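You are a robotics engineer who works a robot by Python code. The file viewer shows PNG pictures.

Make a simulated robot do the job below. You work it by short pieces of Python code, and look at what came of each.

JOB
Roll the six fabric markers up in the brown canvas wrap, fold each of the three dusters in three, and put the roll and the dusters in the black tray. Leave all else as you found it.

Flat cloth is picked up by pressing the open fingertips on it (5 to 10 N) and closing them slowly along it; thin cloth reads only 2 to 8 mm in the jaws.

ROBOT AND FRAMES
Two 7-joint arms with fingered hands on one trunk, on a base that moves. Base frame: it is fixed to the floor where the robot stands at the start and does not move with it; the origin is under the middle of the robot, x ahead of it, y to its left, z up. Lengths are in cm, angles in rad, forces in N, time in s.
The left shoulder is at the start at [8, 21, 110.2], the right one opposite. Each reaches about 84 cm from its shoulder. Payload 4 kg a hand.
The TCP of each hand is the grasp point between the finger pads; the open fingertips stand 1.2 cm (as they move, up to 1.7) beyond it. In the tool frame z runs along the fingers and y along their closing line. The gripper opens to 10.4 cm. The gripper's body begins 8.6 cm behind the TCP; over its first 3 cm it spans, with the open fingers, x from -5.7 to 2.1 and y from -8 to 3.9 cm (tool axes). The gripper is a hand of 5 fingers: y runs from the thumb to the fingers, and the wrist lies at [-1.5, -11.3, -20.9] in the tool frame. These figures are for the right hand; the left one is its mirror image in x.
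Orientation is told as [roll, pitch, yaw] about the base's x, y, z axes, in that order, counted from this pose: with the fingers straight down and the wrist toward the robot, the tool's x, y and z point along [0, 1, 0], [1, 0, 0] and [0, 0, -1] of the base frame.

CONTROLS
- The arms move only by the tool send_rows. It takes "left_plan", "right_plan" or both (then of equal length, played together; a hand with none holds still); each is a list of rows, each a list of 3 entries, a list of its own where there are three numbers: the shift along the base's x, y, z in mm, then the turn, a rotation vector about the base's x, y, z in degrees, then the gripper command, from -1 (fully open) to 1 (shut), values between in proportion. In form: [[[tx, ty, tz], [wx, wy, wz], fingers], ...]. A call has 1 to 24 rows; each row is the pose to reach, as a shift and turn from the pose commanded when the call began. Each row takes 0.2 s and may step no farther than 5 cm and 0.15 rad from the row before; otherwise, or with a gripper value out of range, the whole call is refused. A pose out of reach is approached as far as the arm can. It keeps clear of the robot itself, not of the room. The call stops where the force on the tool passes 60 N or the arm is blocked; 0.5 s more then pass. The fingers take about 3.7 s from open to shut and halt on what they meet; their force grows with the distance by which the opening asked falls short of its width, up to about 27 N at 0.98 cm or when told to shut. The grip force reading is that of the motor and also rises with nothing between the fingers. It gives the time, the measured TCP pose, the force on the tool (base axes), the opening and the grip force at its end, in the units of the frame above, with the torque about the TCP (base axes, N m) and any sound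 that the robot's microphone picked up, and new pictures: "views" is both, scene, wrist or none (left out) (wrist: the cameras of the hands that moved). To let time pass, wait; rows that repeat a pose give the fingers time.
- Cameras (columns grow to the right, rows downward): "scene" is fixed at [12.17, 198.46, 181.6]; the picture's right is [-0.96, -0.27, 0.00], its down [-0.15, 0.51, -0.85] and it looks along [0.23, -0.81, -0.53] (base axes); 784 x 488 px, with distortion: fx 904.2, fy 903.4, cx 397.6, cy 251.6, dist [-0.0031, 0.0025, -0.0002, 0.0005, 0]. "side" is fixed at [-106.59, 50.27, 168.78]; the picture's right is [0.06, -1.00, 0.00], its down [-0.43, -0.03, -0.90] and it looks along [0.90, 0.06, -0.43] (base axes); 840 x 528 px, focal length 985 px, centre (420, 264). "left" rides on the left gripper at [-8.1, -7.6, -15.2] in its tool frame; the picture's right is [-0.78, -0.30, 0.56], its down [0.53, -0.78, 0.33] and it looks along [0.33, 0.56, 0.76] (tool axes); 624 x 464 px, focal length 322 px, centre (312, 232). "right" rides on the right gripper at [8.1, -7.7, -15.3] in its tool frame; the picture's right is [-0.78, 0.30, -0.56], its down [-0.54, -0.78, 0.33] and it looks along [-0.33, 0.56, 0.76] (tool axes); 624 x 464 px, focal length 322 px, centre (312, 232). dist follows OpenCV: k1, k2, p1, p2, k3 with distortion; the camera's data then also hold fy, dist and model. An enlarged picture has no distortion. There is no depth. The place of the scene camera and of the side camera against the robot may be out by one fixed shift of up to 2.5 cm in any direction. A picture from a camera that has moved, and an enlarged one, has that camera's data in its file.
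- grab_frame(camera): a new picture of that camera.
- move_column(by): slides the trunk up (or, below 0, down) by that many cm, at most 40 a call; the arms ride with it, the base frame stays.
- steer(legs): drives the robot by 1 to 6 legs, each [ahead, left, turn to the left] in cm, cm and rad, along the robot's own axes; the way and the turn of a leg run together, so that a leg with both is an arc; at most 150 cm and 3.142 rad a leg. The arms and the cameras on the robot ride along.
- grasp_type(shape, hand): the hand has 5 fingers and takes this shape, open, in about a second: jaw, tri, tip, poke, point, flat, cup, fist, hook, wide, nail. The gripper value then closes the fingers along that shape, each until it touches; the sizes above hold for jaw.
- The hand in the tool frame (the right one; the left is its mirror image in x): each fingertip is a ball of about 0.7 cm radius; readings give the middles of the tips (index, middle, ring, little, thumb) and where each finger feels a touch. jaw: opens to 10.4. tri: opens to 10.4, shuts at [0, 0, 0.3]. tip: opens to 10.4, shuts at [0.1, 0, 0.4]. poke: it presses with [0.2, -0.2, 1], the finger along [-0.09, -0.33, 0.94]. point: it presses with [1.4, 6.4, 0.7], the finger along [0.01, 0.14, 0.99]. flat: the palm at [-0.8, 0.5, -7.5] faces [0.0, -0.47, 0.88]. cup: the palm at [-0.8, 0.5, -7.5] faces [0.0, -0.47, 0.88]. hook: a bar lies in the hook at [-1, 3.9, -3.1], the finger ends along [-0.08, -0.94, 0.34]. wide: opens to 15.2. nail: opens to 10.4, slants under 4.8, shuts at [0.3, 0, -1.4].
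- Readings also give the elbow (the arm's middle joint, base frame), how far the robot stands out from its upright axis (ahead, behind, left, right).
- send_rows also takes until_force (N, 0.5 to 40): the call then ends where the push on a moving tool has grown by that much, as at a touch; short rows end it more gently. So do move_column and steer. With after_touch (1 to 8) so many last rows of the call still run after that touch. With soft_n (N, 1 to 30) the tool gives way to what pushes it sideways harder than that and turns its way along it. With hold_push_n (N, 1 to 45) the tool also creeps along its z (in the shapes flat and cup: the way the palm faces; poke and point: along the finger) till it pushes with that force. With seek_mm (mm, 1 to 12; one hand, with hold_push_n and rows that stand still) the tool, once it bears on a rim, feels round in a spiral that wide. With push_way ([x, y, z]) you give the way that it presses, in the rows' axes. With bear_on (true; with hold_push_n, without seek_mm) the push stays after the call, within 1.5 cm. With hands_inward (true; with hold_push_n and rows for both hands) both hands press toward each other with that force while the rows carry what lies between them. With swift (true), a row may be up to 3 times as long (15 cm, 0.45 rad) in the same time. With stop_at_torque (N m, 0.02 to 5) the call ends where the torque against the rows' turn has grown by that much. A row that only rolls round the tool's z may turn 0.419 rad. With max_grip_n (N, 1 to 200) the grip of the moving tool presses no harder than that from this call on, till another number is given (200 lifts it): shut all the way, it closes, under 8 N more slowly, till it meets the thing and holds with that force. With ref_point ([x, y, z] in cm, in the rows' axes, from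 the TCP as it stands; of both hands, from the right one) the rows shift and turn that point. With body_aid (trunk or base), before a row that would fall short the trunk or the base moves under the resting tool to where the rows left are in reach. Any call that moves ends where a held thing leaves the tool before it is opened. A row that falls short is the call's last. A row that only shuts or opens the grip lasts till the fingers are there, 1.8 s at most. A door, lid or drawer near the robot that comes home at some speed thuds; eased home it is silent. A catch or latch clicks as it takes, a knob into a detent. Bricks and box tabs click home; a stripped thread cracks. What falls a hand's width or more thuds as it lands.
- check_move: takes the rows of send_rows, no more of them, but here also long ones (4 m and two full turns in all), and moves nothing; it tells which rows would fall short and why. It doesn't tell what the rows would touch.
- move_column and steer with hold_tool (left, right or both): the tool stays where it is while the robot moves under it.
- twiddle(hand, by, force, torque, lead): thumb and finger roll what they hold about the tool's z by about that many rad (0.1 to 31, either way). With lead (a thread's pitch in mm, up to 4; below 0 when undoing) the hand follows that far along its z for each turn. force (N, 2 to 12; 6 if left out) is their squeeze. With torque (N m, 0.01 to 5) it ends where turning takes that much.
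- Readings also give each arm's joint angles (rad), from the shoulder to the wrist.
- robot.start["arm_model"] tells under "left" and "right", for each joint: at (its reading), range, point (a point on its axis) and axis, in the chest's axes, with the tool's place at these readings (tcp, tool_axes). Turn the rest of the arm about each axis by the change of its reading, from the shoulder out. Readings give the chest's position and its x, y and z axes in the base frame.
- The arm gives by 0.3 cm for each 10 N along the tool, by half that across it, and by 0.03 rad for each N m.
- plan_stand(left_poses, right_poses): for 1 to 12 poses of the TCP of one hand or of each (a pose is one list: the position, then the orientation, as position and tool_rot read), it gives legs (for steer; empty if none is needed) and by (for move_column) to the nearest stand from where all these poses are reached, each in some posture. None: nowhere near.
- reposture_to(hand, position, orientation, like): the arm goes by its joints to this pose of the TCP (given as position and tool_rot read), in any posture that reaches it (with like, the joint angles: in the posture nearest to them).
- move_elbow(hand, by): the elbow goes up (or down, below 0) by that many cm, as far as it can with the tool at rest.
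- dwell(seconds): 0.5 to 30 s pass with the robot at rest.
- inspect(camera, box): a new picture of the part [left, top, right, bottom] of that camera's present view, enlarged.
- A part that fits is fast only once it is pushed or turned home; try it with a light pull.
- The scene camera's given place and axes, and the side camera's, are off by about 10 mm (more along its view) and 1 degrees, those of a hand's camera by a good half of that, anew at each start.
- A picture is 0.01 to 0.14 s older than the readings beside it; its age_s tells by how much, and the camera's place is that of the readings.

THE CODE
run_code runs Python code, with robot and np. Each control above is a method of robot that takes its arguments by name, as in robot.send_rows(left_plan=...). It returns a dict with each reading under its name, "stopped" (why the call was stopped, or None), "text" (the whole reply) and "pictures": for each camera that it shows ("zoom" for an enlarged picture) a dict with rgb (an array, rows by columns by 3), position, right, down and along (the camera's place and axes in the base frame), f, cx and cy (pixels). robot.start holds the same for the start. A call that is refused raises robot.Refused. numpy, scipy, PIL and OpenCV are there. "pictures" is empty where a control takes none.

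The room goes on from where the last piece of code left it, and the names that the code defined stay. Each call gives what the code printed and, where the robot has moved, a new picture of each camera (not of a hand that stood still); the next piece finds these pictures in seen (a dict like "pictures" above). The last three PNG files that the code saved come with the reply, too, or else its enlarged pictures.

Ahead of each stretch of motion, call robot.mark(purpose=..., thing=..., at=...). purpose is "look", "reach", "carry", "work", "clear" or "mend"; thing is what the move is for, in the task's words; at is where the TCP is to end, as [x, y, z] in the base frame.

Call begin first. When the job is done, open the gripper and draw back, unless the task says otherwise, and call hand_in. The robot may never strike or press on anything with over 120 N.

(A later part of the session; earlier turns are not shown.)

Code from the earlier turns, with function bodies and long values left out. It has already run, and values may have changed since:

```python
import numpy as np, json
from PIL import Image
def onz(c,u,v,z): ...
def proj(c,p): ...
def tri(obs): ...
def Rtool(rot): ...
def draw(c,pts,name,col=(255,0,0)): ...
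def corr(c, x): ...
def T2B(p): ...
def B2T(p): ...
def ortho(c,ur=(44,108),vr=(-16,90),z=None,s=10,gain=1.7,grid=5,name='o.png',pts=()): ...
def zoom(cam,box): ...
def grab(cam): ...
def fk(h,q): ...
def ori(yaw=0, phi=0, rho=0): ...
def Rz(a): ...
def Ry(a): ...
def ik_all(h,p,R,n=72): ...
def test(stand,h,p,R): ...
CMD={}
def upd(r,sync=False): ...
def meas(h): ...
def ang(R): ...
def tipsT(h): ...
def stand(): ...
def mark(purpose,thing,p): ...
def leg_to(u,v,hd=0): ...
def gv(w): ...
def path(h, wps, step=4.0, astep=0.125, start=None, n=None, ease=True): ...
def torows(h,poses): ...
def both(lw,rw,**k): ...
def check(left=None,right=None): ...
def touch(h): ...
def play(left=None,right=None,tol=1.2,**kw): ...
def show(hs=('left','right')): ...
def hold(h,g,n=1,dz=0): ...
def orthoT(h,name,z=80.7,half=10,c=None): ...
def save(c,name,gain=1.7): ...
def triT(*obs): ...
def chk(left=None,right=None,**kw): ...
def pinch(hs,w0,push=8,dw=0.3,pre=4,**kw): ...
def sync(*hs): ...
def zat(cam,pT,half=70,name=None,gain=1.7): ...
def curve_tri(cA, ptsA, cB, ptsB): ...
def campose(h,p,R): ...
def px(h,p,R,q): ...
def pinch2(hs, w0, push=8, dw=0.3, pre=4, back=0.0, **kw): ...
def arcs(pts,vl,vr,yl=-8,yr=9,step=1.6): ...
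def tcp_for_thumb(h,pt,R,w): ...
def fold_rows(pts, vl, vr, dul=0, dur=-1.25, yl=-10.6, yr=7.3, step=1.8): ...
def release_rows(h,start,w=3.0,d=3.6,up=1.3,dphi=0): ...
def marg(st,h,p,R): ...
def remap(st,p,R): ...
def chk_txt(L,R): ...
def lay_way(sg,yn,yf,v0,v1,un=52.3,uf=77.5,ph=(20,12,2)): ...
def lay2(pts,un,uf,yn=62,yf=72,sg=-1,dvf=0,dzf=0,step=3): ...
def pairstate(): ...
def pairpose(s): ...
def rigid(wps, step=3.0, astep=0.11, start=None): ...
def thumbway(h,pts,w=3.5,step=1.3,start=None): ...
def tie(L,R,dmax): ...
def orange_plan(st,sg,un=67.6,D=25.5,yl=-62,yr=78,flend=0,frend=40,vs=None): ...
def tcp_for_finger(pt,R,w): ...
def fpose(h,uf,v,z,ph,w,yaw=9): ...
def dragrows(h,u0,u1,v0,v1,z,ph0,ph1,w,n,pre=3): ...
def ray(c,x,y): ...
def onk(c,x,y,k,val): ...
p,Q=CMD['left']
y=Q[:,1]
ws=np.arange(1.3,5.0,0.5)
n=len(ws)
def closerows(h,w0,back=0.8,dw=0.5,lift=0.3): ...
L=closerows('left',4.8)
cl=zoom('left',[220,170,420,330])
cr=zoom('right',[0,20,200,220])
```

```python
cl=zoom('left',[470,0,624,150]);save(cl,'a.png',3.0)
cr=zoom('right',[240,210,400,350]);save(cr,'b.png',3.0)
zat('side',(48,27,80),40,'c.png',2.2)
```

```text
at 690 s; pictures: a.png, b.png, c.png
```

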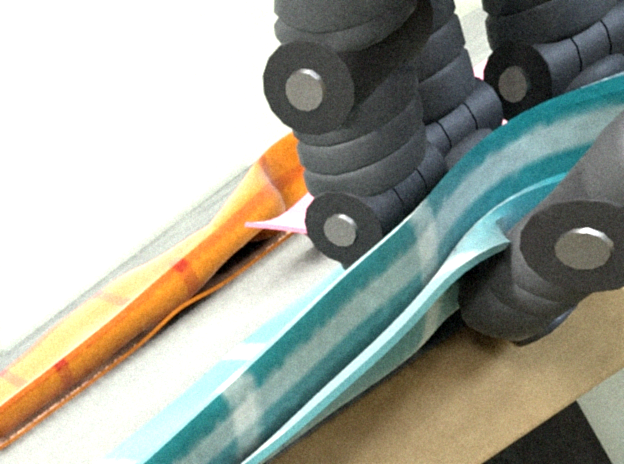

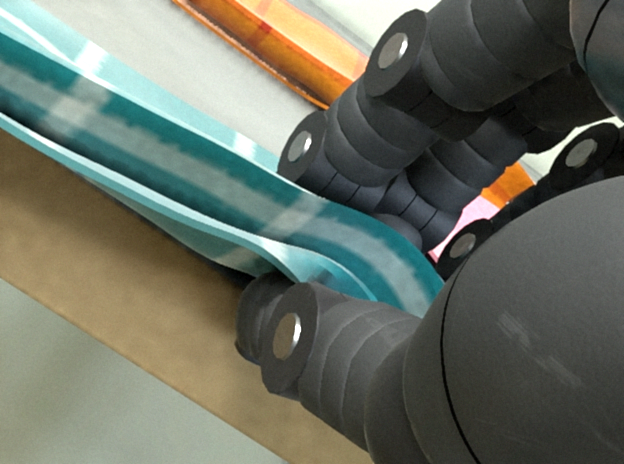

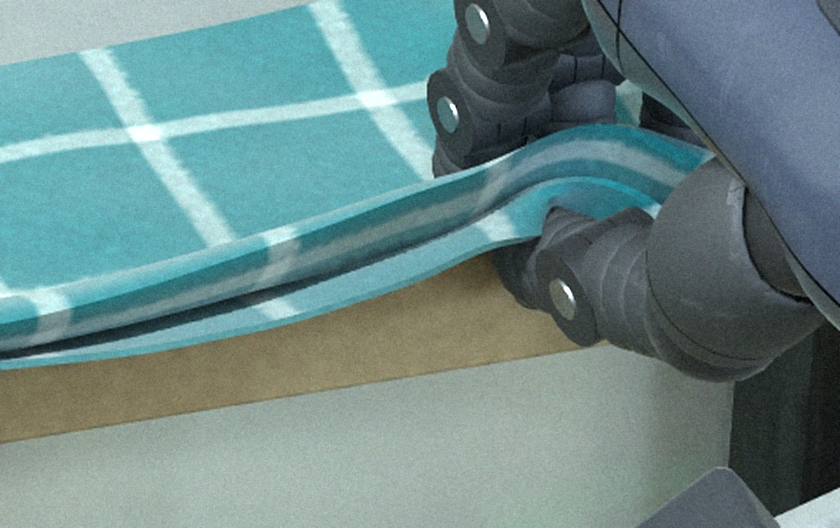

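```python
sync();s=pairstate();print(s)
def ps(u,z,ph,v=None,sp=None):
    return [u,s[1] if v is None else v,z,0,s[4] if sp is None else sp,0,-9,9,ph,ph]
L,R=rigid([ps(48.6,83.5,42),ps(52,89,37),ps(56,97.5,32)],step=2.6)
mark('carry','teal duster',L[-1][0])
if chk(L,R): play(L,R)
show()
zat('scene',(55,34,92),90,'a.png',1.9)
```

```text
[47.9  34.04 80.63 -0.29 17.62 -0.15 -9.17  8.99 43.89 44.18]
t 693.0 stand [ -2.67  33.39 123.15   0.34]
  l [56.13 42.84 97.37] [-8.89 32.31 -0.4 ] gap 0.41 grip 7.6 F [ 0.28  2.24 -1.4 ] elb [ 19.97  72.85 104.4 ] q [ 0.8   0.9  -1.6   1.79 -0.11 -0.92  1.12]
  r [55.98 25.19 97.29] [ 9.1  32.09  0.17] gap 0.0 grip 16.3 F [-0.43 -0.91 -1.3 ] elb [ 9.61 18.32 93.9 ] q [-0.77  0.29  0.62  1.8  -0.09 -0.83 -0.09]
at 693 s; pictures: scene, right, left, side, a.png
```

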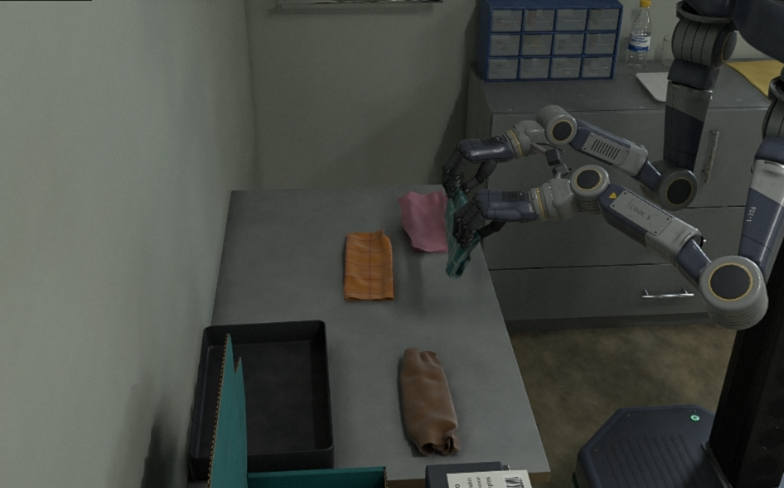

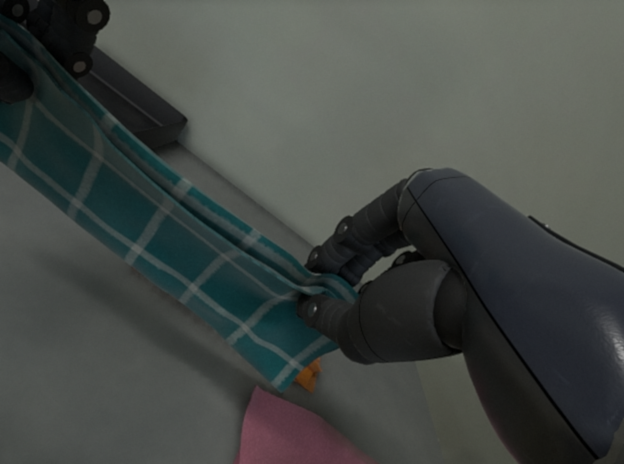

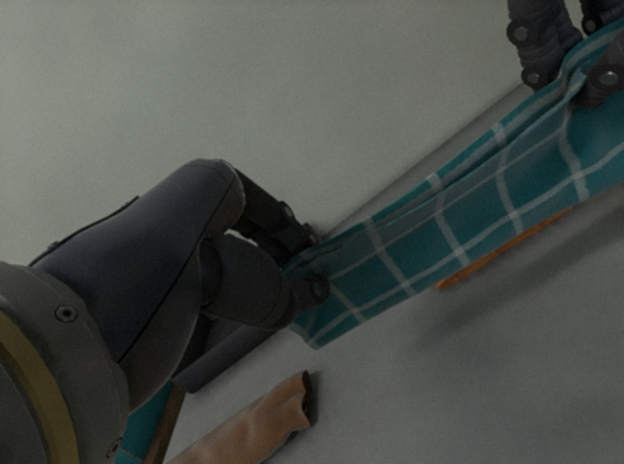

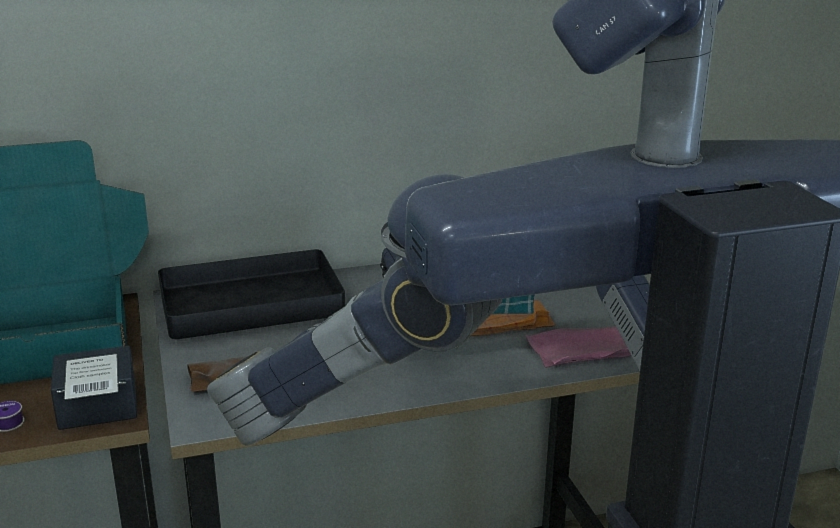

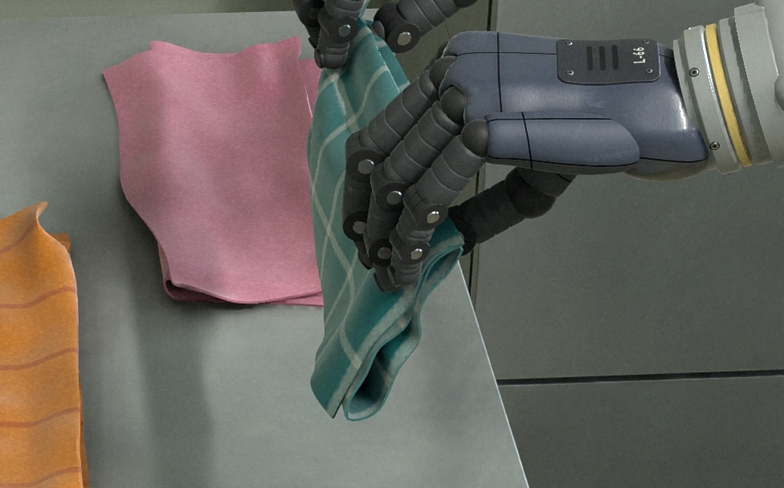

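```python
mark('carry','teal duster',(82.8,70.4,97.4))
upd(robot.steer(legs=[leg_to(24,61,0)]),True)
sync();show()
cs=zat('scene',(88,64,88),110,'a.png',2.2)
save(grab('left'),'b.png',2.4);save(grab('right'),'c.png',2.4)
```

```text
t 695.6 stand [ 23.35  62.28 123.15   0.57]
  l [82.   71.19 97.44] [-9.12 31.91 -0.17] gap 0.41 grip 6.9 F [ 0.23  2.68 -0.7 ] elb [ 46.16 101.45 104.5 ] q [ 0.79  0.9  -1.6   1.8  -0.09 -0.93  1.11]
  r [82.   53.58 97.25] [ 9.1  32.03  0.  ] gap 0.0 grip 16.4 F [0.4  0.81 0.1 ] elb [35.7  46.96 94.  ] q [-0.77  0.29  0.62  1.8  -0.1  -0.83 -0.09]
at 696 s; pictures: scene, right, left, side, a.png, b.png, c.png
```

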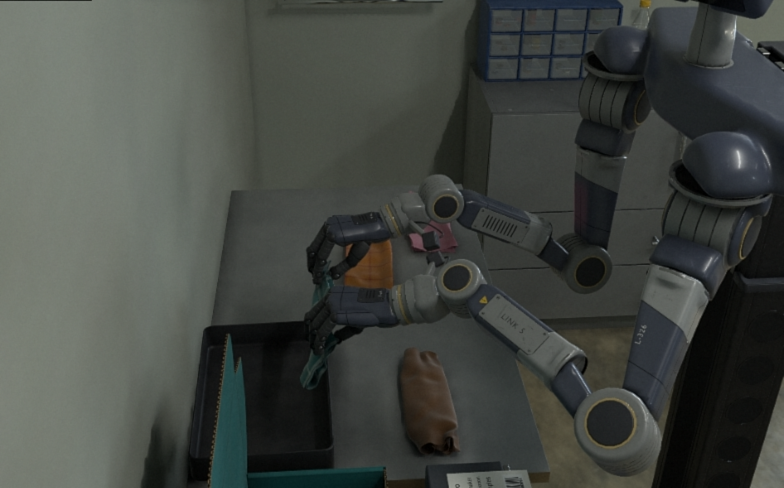

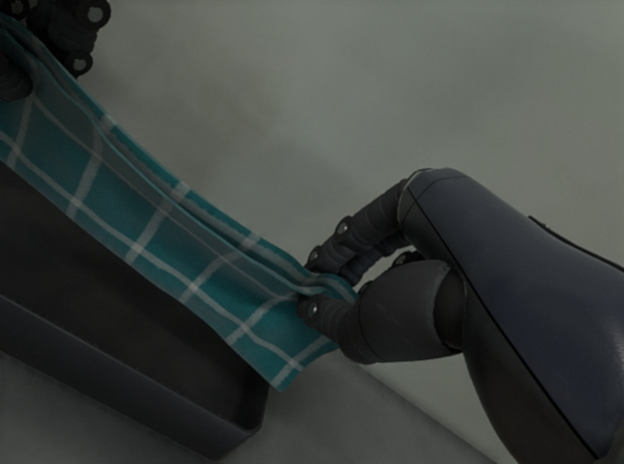

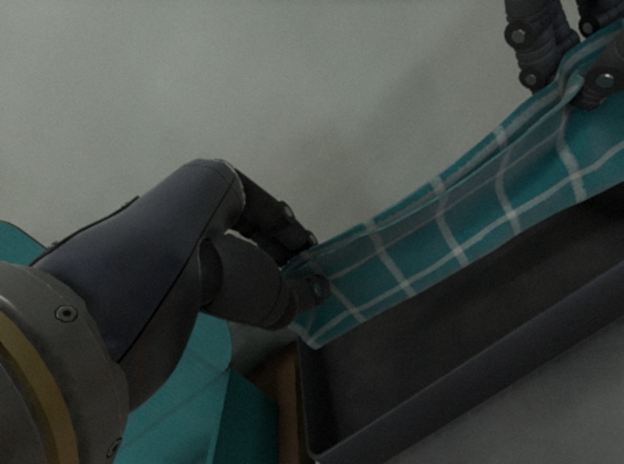

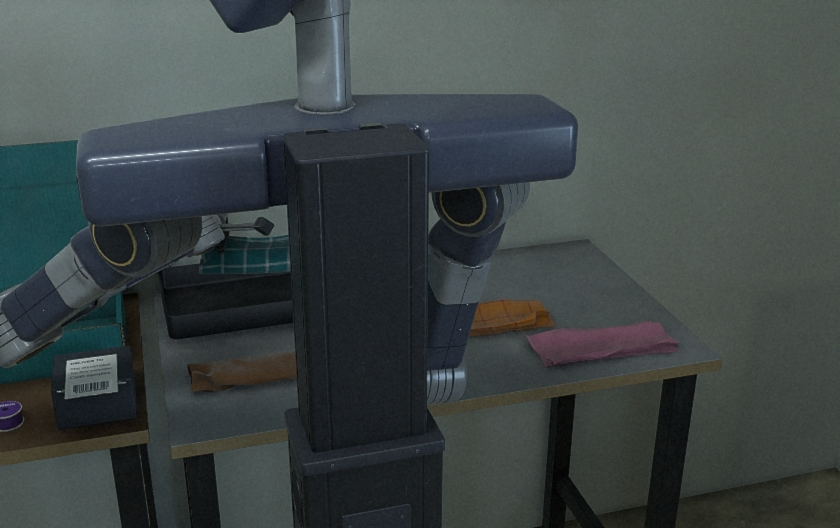

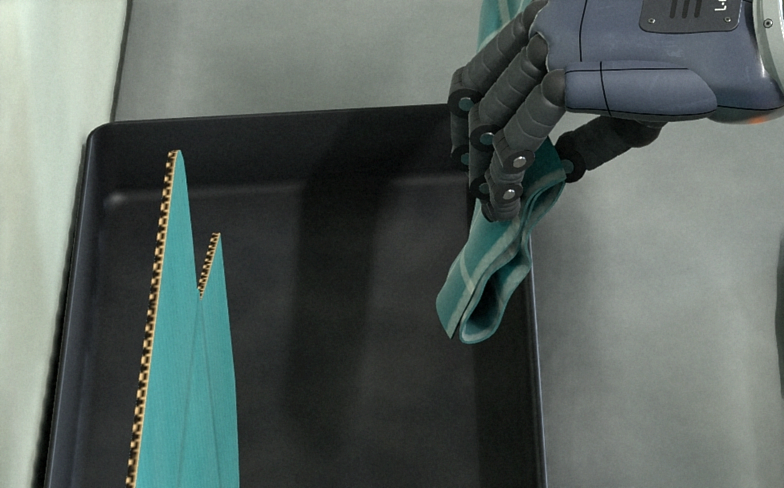

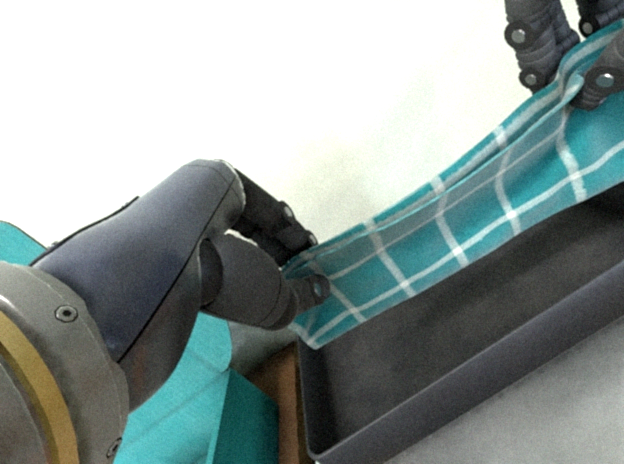

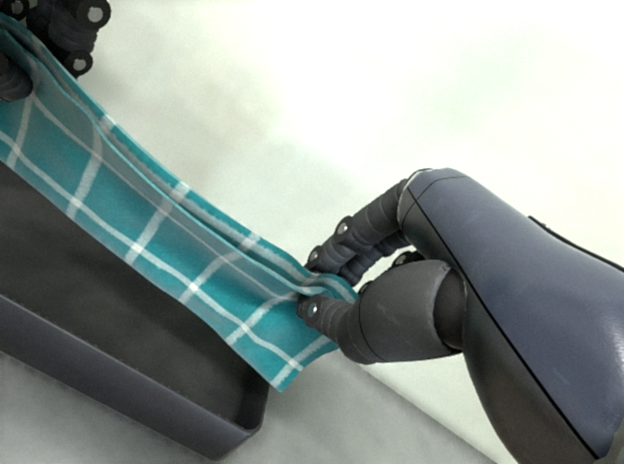

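```python
cL=grab('left');cR=grab('right');cS=zoom('scene',[170,290,400,488])
a=ortho(cS,ur=(76,108),vr=(42,88),s=14,grid=2,gain=2.4,z=85.5,name=None)
b=ortho(cL,ur=(76,108),vr=(42,88),s=14,grid=2,gain=2.6,z=85.5,name=None)
c=ortho(cR,ur=(76,108),vr=(42,88),s=14,grid=2,gain=2.6,z=85.5,name=None)
Image.fromarray(np.vstack([np.hstack([b,c]),np.hstack([a,a*0])])).save('a.png')
print(triT((cs,478,343),(cL,316,348)))
print(onk(cR,280,391,1,50.3), onk(cs,452,337,1,74.5), onk(cs,478,343,1,74.5))
print(onk(cL,313,457,2,85.5),onk(cR,258,430,2,85.5),onk(cL,320,488-14,2,80))
```

```text
(array([107.19,  39.38,  85.96]), [6.38, 6.38])
[83.23 50.3  88.87] [85.12 74.5  91.27] [84.04 74.5  90.87]
[81.28 81.3  85.5 ] [82.45 49.57 85.5 ] [83.65 84.66 80.  ]
at 696 s; pictures: a.png
```

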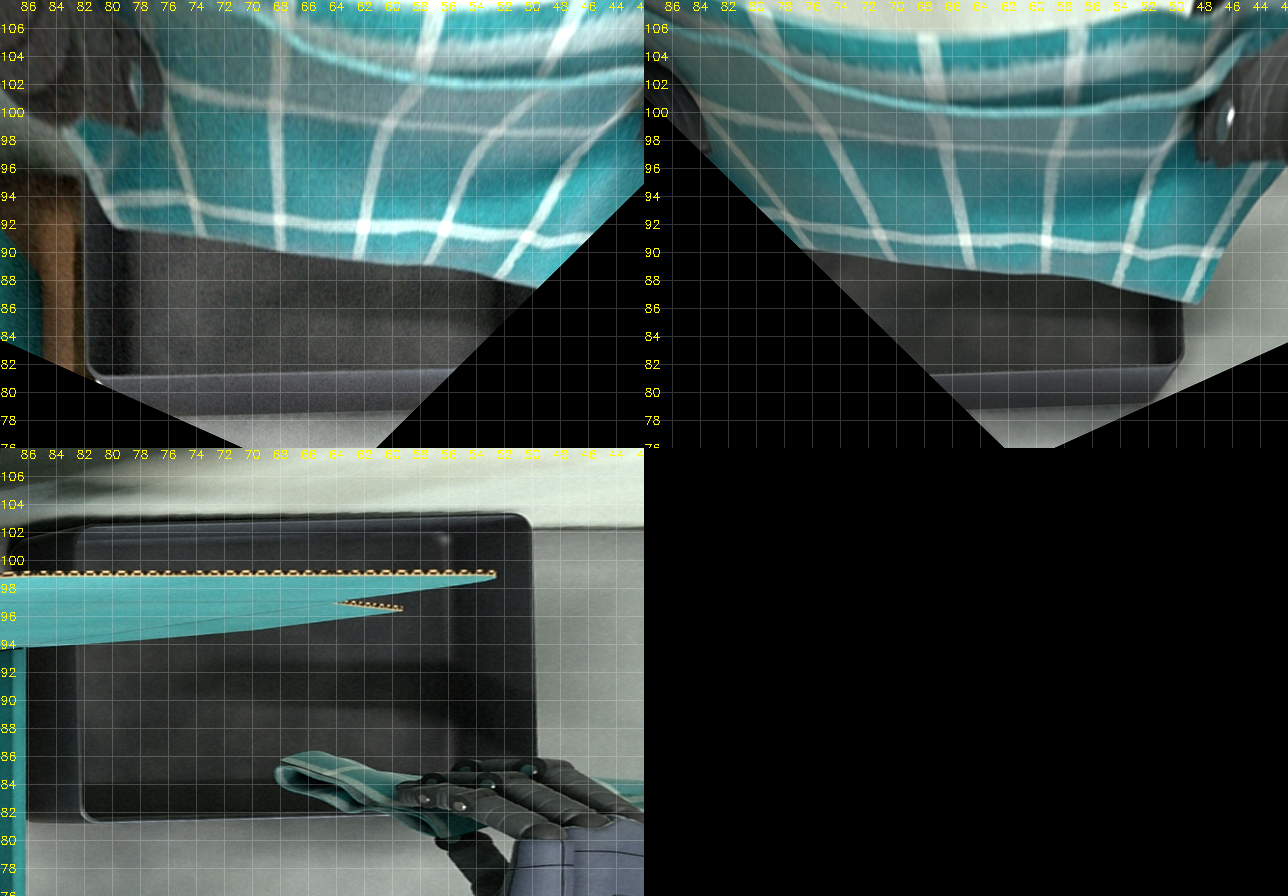

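```python
sync();s=pairstate();print(s)
SP=17.6
def ps(u,z,ph,v=65.85,th=1.5,sp=None):
    return [u,v,z,th,SP if sp is None else sp,0,-9+th,9+th,ph,ph]
L,R=rigid([ps(93,96.3,32,v=65.2),ps(97.6,92.5,32),ps(98.0,89.2,31)],step=2.8)
L2,R2=rigid([ps(96.6,86,29),ps(95.1,83.9,26),ps(94.0,82.2,24)],step=1.5,start=ps(98.0,89.2,31))
print(len(L),len(L2),chk_txt(L+L2,R+R2)[:300])
mark('carry','teal duster',L2[-1][0])
if chk(L+L2,R+R2): play(L,R)
show()
cs=zat('scene',(95,64,85),80,'a.png',2.4)
```

```text
[82.   62.39 97.34 -0.   17.61  0.19 -9.12  9.1  31.91 32.03]
9 7 every row is in reach
t 698.8 stand [ 23.36  62.3  123.2    0.57]
  l [97.93 74.72 89.16] [-7.4  30.88 -0.17] gap 0.25 grip 7.2 F [ 0.6   1.06 -0.2 ] elb [ 52.9   95.39 106.3 ] q [ 0.43  0.98 -1.4   0.96 -0.08 -0.43  1.19]
  r [98.34 57.13 89.21] [10.71 31.11 -0.  ] gap 0.0 grip 15.9 F [-1.25 -0.51  0.7 ] elb [ 48.1   50.66 100.  ] q [-0.46  0.74  0.53  0.88 -0.04 -0.38 -0.34]
at 699 s; pictures: scene, right, left, side, a.png
```

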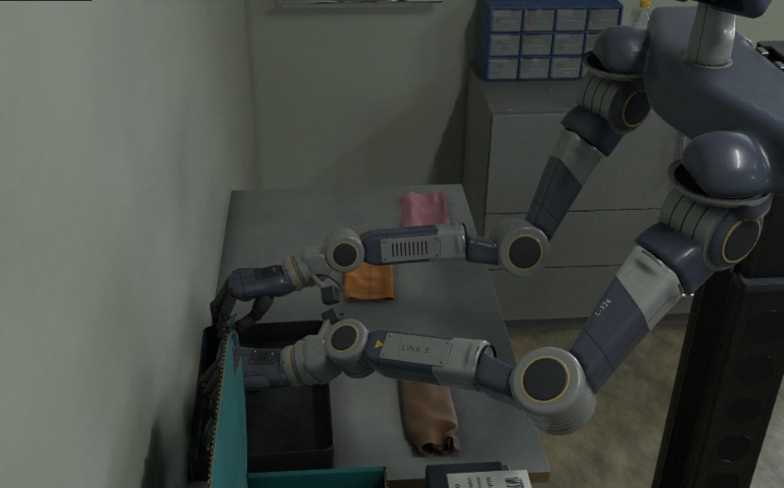

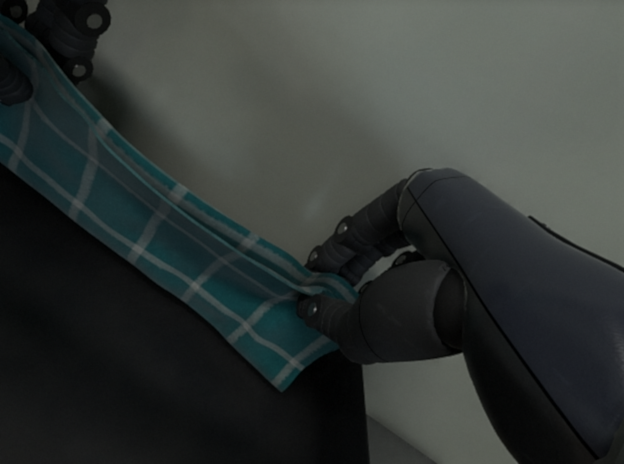

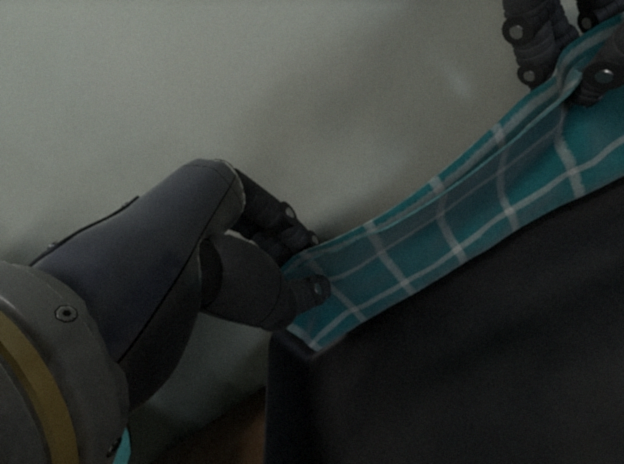

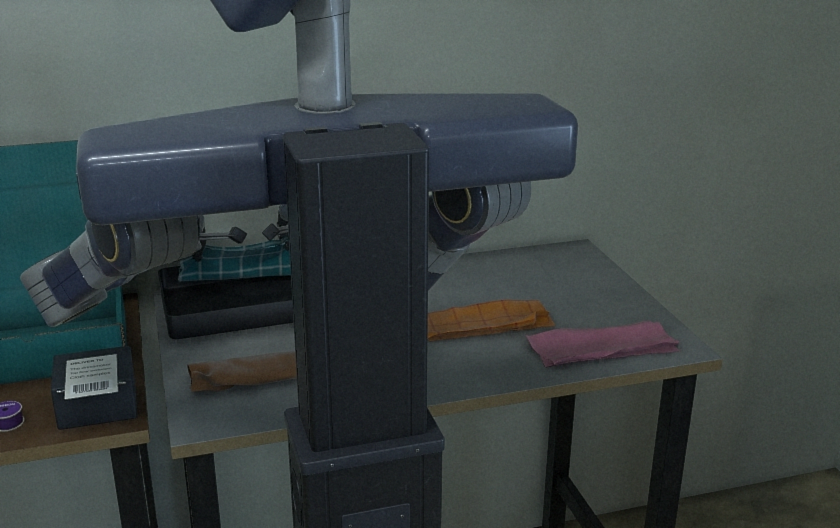

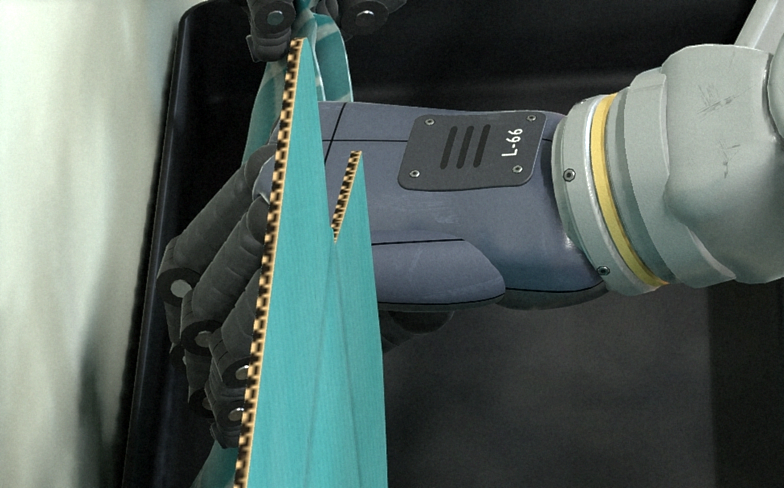

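```python
play(L2,R2)
show()
c=zoom('scene',[170,310,350,488]);save(c,'a.png',2.4)
save(grab('left'),'b.png',2.6);save(grab('right'),'c.png',2.6)
```

```text
t 700.6 stand [ 23.36  62.3  123.2    0.57]
  l [93.88 74.78 82.16] [-7.28 24.12 -0.4 ] gap 0.25 grip 7.3 F [1.03 0.8  0.2 ] elb [ 51.23  95.47 104.4 ] q [ 0.46  0.9  -1.47  0.96 -0.05 -0.44  1.18]
  r [94.29 57.13 82.24] [10.59 23.89  0.11] gap 0.0 grip 16.6 F [ 1.1  -0.19  2.8 ] elb [45.79 50.43 98.4 ] q [-0.5   0.66  0.57  0.88 -0.09 -0.41 -0.28]
at 701 s; pictures: scene, right, left, side, a.png, b.png, c.png
```

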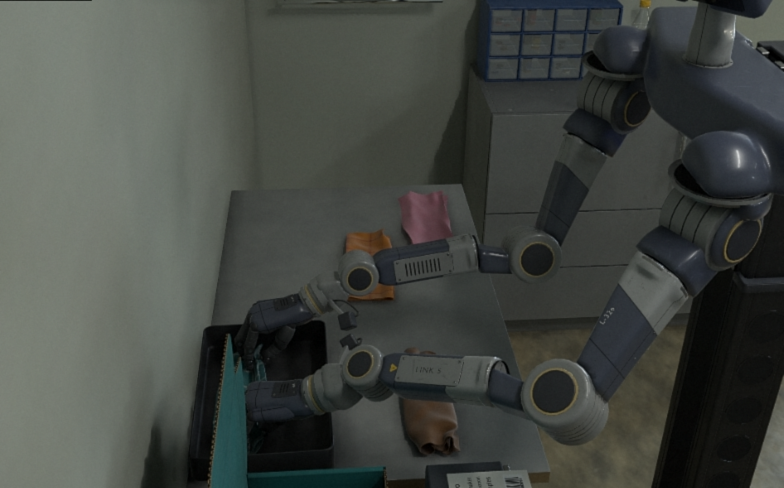

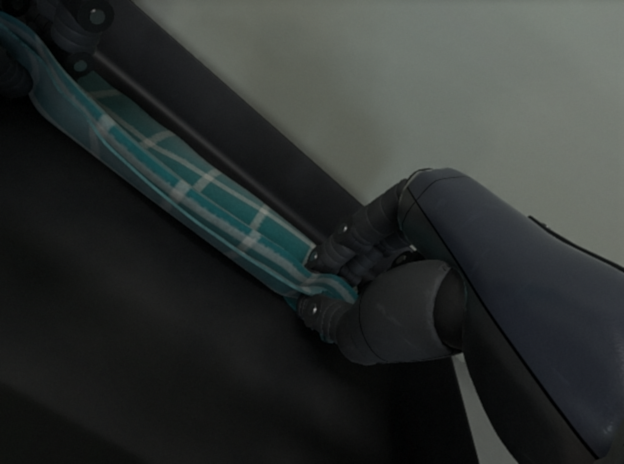

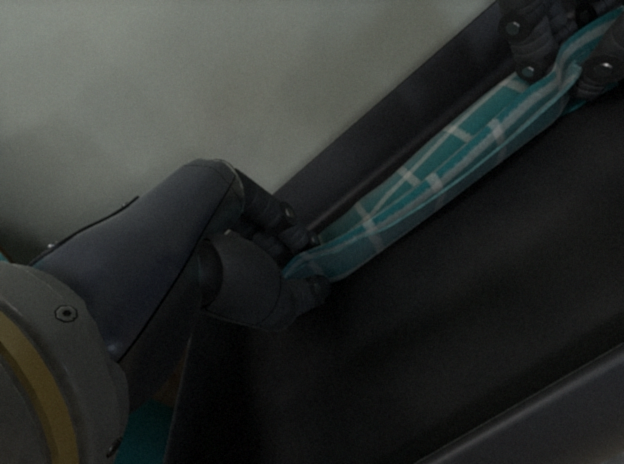

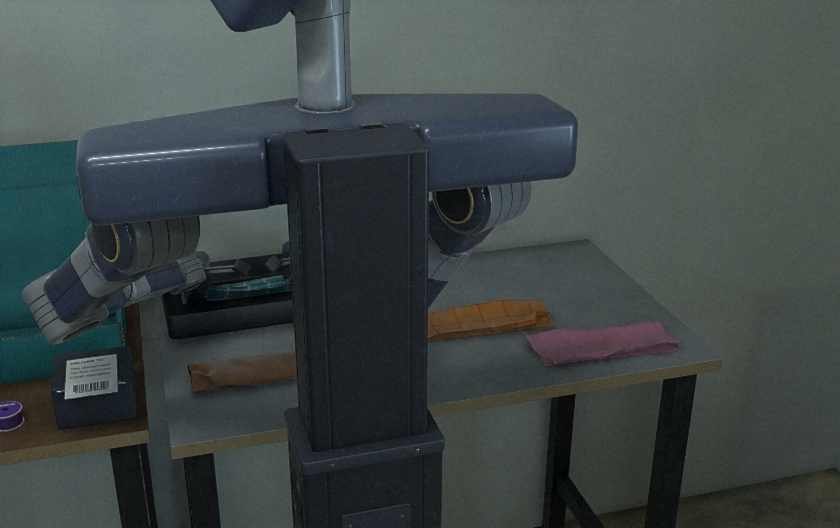

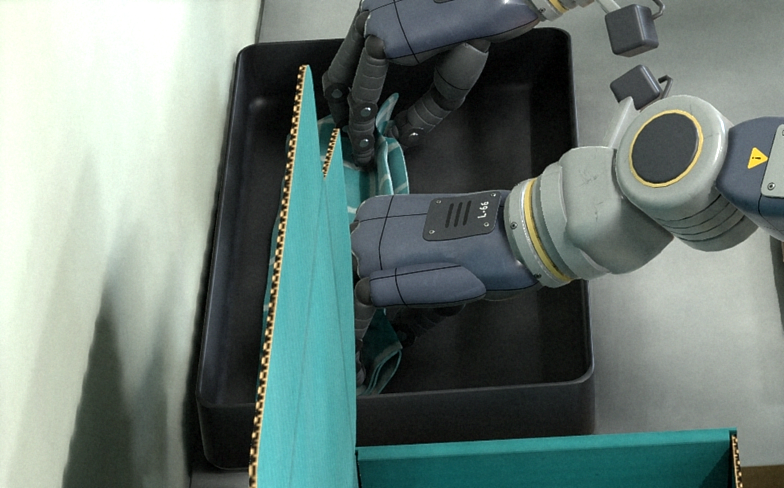

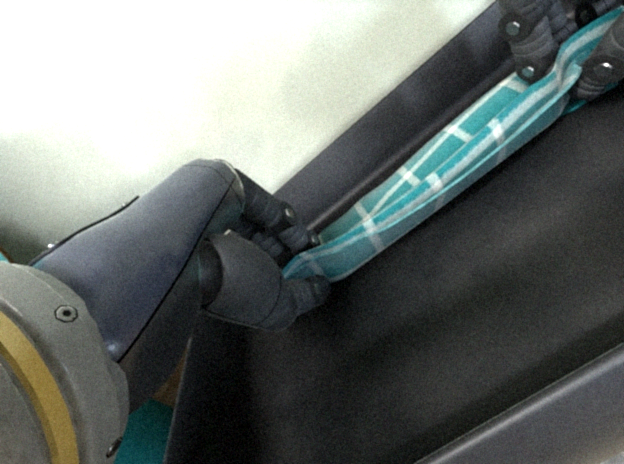

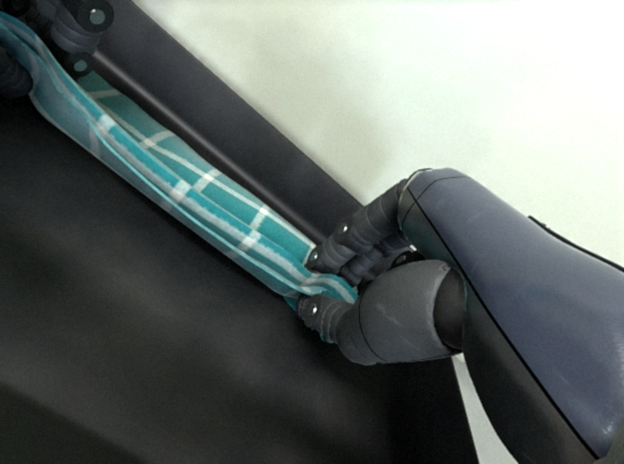

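```python
cl=zoom('left',[300,60,600,300]);save(cl,'a.png',3.2)
cr=zoom('right',[20,60,340,320]);save(cr,'b.png',3.2)
cs=zoom('scene',[215,335,305,470]);save(cs,'c.png',3.0)
```

```text
at 701 s; pictures: a.png, b.png, c.png
```

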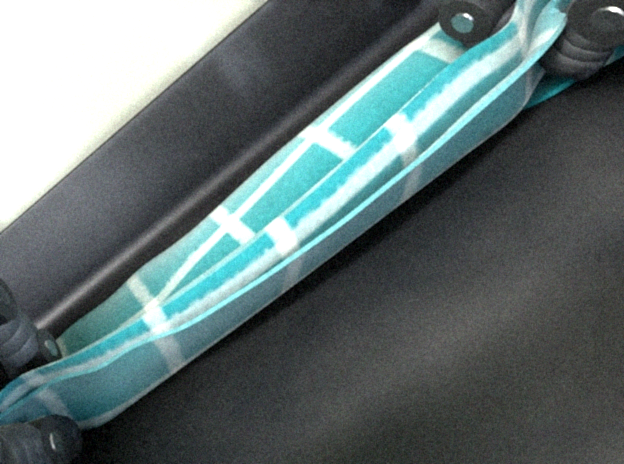

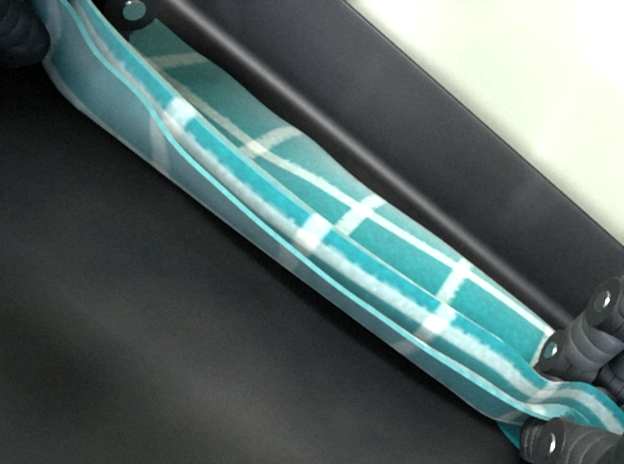

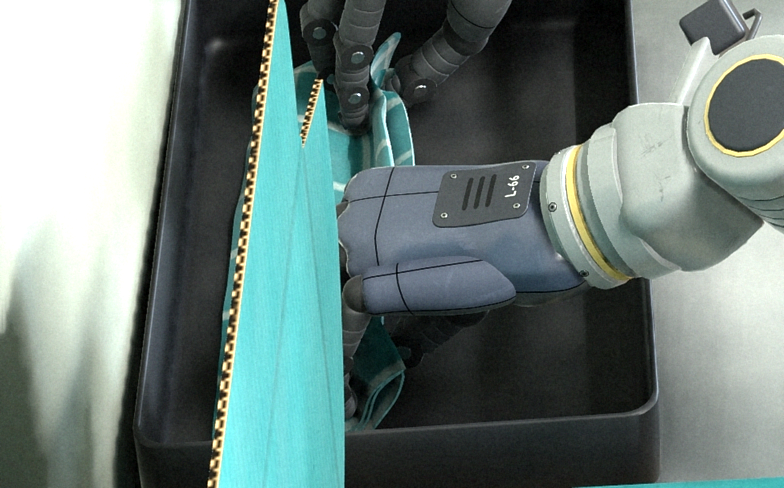

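```python
for nm,a,b in [('fold mid',(283,238),(313,233)),('far mid',(220,210),(378,200)),('fold L',(152,316),(180,112)),('far L',(135,276),(292,130)),('fold R',(400,130),(437,322)),('far R',(312,128),(465,262)),('hem mid',(295,255),(300,254))]:
    print(nm,triT((cl,*a),(cr,*b)))
```

```text
fold mid (array([93.63, 35.59, 95.81]), [3.85, 3.85])
far mid (array([93.35, 35.75, 95.47]), [3.65, 3.65])
fold L (array([94.77, 34.61, 94.69]), [3.8, 3.8])
far L (array([94.58, 34.9 , 94.61]), [3.6, 3.6])
fold R (array([94.09, 36.43, 95.62]), [3.42, 3.42])
far R (array([93.58, 36.47, 95.43]), [3.42, 3.42])
hem mid (array([94.  , 35.47, 95.7 ]), [3.77, 3.77])
at 701 s; pictures: none, as the robot has not moved
```

```python
def ray(c,x,y):
    d=np.array(c['along'])+np.array(c['right'])*(x-c['cx'])/c['f']+np.array(c['down'])*(y-c['cy'])/c.get('fy',c['f'])
    return np.array(c['position'],float),d/np.linalg.norm(d)
def onk(c,x,y,k,val):
    o,d=ray(c,x,y);o=B2T(o);d=B2T(d);return o+d*(val-o[k])/d[k]
for nm,a,b in [('fold mid',(283,238),(313,233)),('far mid',(220,210),(378,200)),('fold L',(152,316),(180,112)),('far L',(135,276),(292,130)),('fold R',(400,130),(437,322)),('far R',(312,128),(465,262)),('hem mid',(295,255),(300,254))]:
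    print(nm,triT((cl,*a),(cr,*b)))
ortho(cs,ur=(80,106),vr=(48,84),s=24,grid=2,gain=3,z=81.5,name='a.png');
```

```text
fold mid (array([93.3 , 65.88, 83.02]), [0.07, 0.07])
far mid (array([99.12, 66.1 , 81.56]), [0.12, 0.12])
fold L (array([93.23, 69.98, 83.54]), [0.15, 0.15])
far L (array([99.72, 70.04, 81.2 ]), [0.15, 0.15])
fold R (array([93.41, 61.97, 83.33]), [0.18, 0.18])
far R (array([98.15, 62.34, 82.45]), [0.09, 0.09])
hem mid (array([93.24, 65.86, 82.31]), [0.11, 0.11])
at 701 s; pictures: a.png
```

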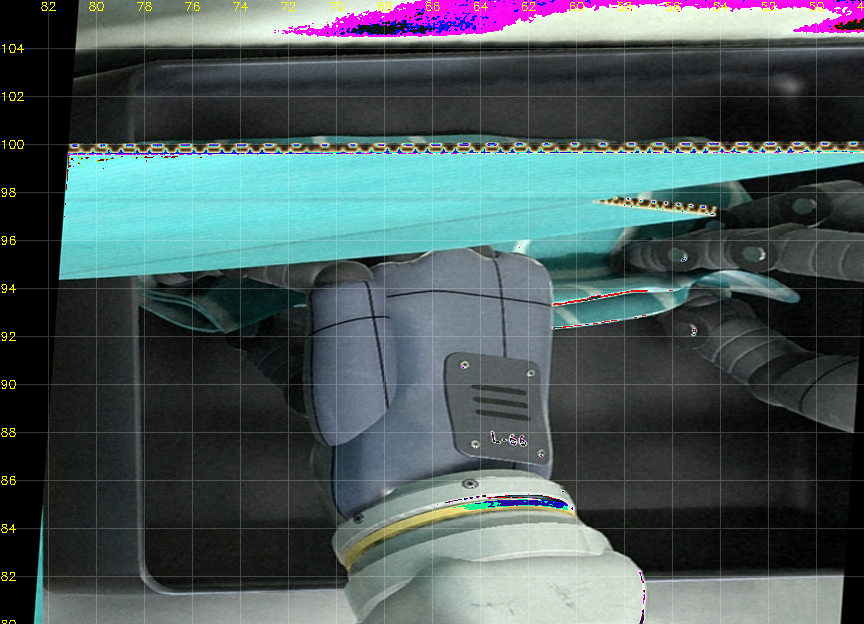

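```python
L1,R1=rigid([ps(95.2,82.1,26)],step=0.5)
Lr=release_rows('left',(L1[-1][0],L1[-1][1],1),dphi=-12,d=3.5,up=1.1)
Rr_=release_rows('right',(R1[-1][0],R1[-1][1],1),dphi=-12,d=3.5,up=1.1)
print(len(L1),[ (np.round(r[0],1).tolist()) for r in Lr])
if chk(L1+Lr,R1+Rr_):
    mark('carry','teal duster',L1[-1][0]);play(L1,R1)
    mark('clear','teal duster',Lr[-1][0]);play(Lr,Rr_)
show()
c=zoom('scene',[170,310,350,488]);save(c,'a.png',2.4)
cl=grab('left');cr=grab('right');save(cl,'b.png',2.6);save(cr,'c.png',2.6)
```

```text
4 [[95.0, 74.6, 82.1], [95.0, 74.6, 82.1], [94.3, 74.7, 82.2], [93.1, 74.9, 82.6], [91.9, 75.1, 83.2], [91.4, 75.1, 84.4], [91.3, 75.1, 85.7], [91.2, 75.1, 87.0], [91.2, 75.1, 87.7]]
t 705.2 stand [ 23.36  62.3  123.13   0.57]
  l [91.29 75.22 87.65] [-7.17 14.21 -0.29] gap 3.91 grip 0.0 F [ 0.24  1.83 -1.6 ] elb [ 53.31  98.86 110.1 ] q [ 0.54  1.12 -1.59  1.18  0.46 -0.69  0.94]
  r [91.8  56.43 87.74] [10.42 13.92  0.23] gap 3.89 grip 0.0 F [ 0.04 -0.76 -1.8 ] elb [46.49 52.09 99.5 ] q [-0.56  0.72  0.61  1.1  -0.22 -0.83 -0.22]
at 705 s; pictures: scene, right, left, side, a.png, b.png, c.png
```

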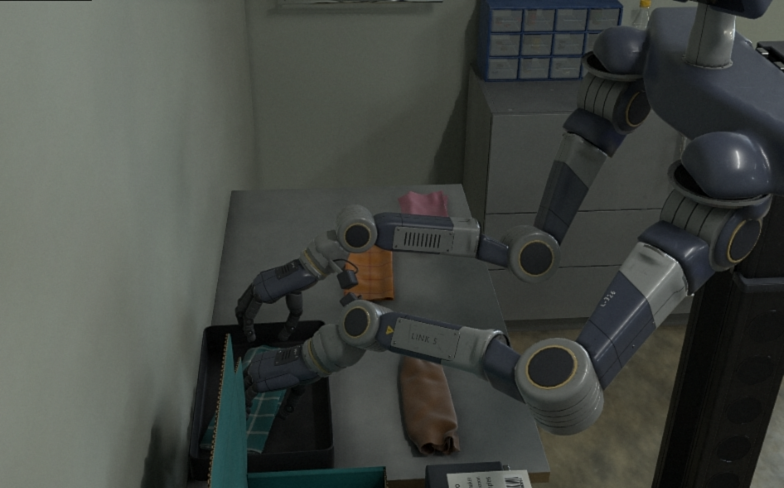

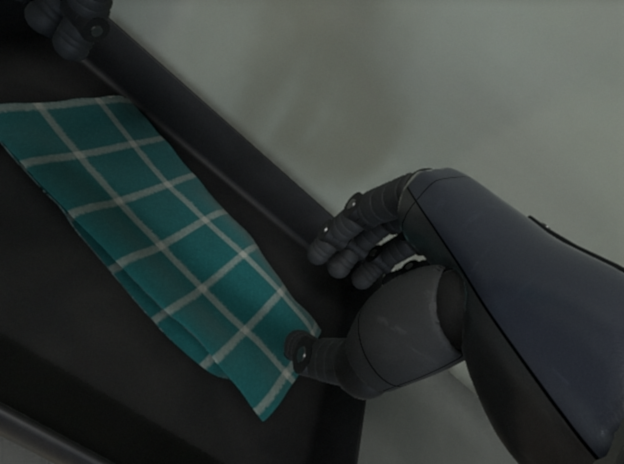

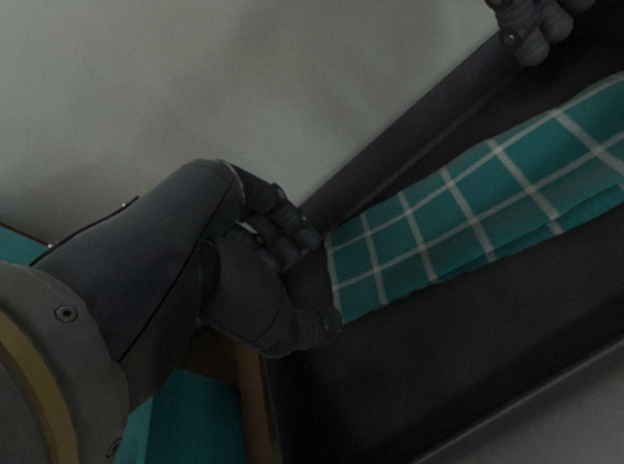

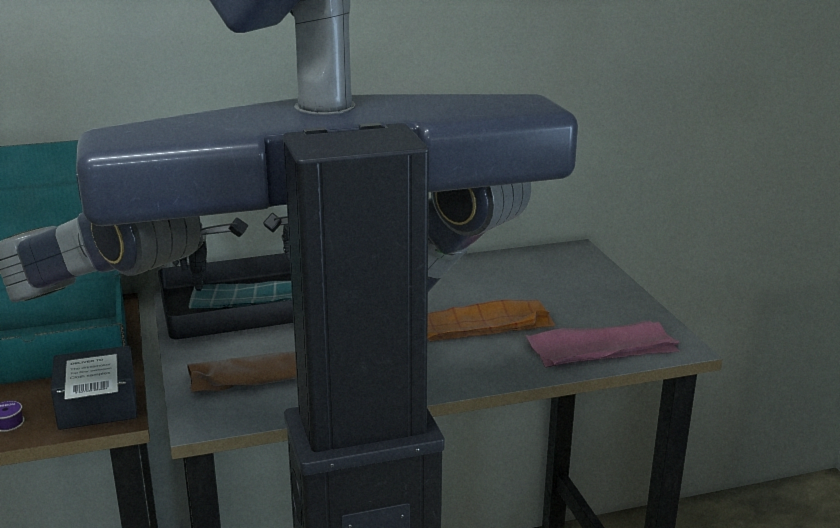

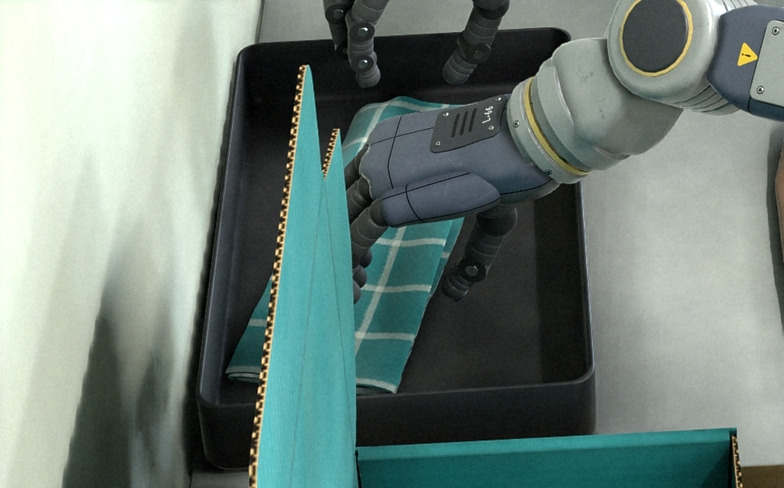

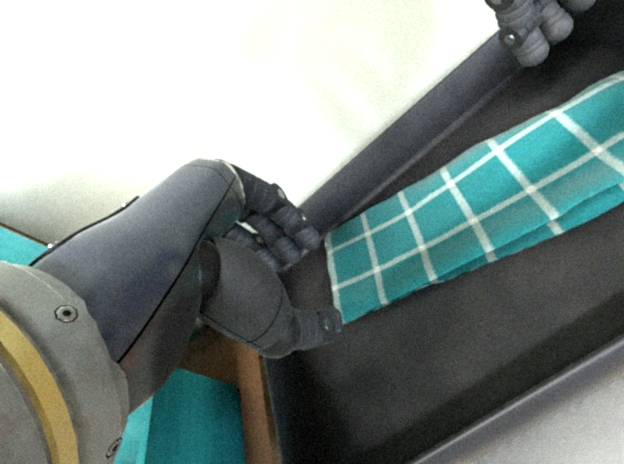

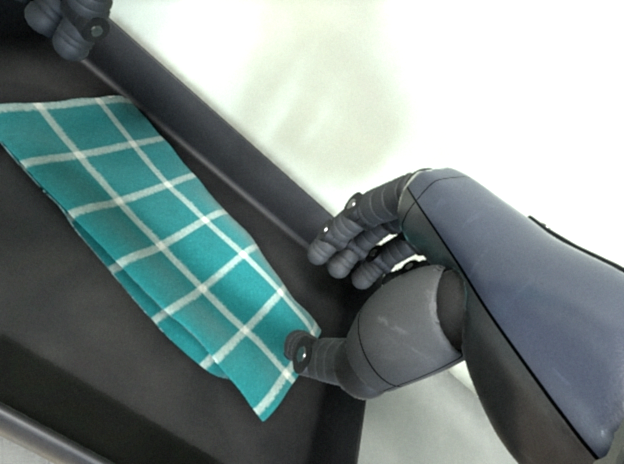

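```python
a=ortho(cl,ur=(80,106),vr=(48,84),s=15,grid=2,gain=2.8,z=81.2,name=None)
b=ortho(cr,ur=(80,106),vr=(48,84),s=15,grid=2,gain=2.8,z=81.2,name=None)
d=ortho(c,ur=(80,106),vr=(48,84),s=15,grid=2,gain=2.4,z=81.2,name=None)
Image.fromarray(np.vstack([np.hstack([a,b]),np.hstack([d,d*0])])).save('a.png')
z=zoom('right',[100,230,340,440]);save(z,'b.png',3.2)
z=zoom('left',[400,130,624,330]);save(z,'c.png',3.2)
```

```text
at 705 s; pictures: a.png, b.png, c.png
```

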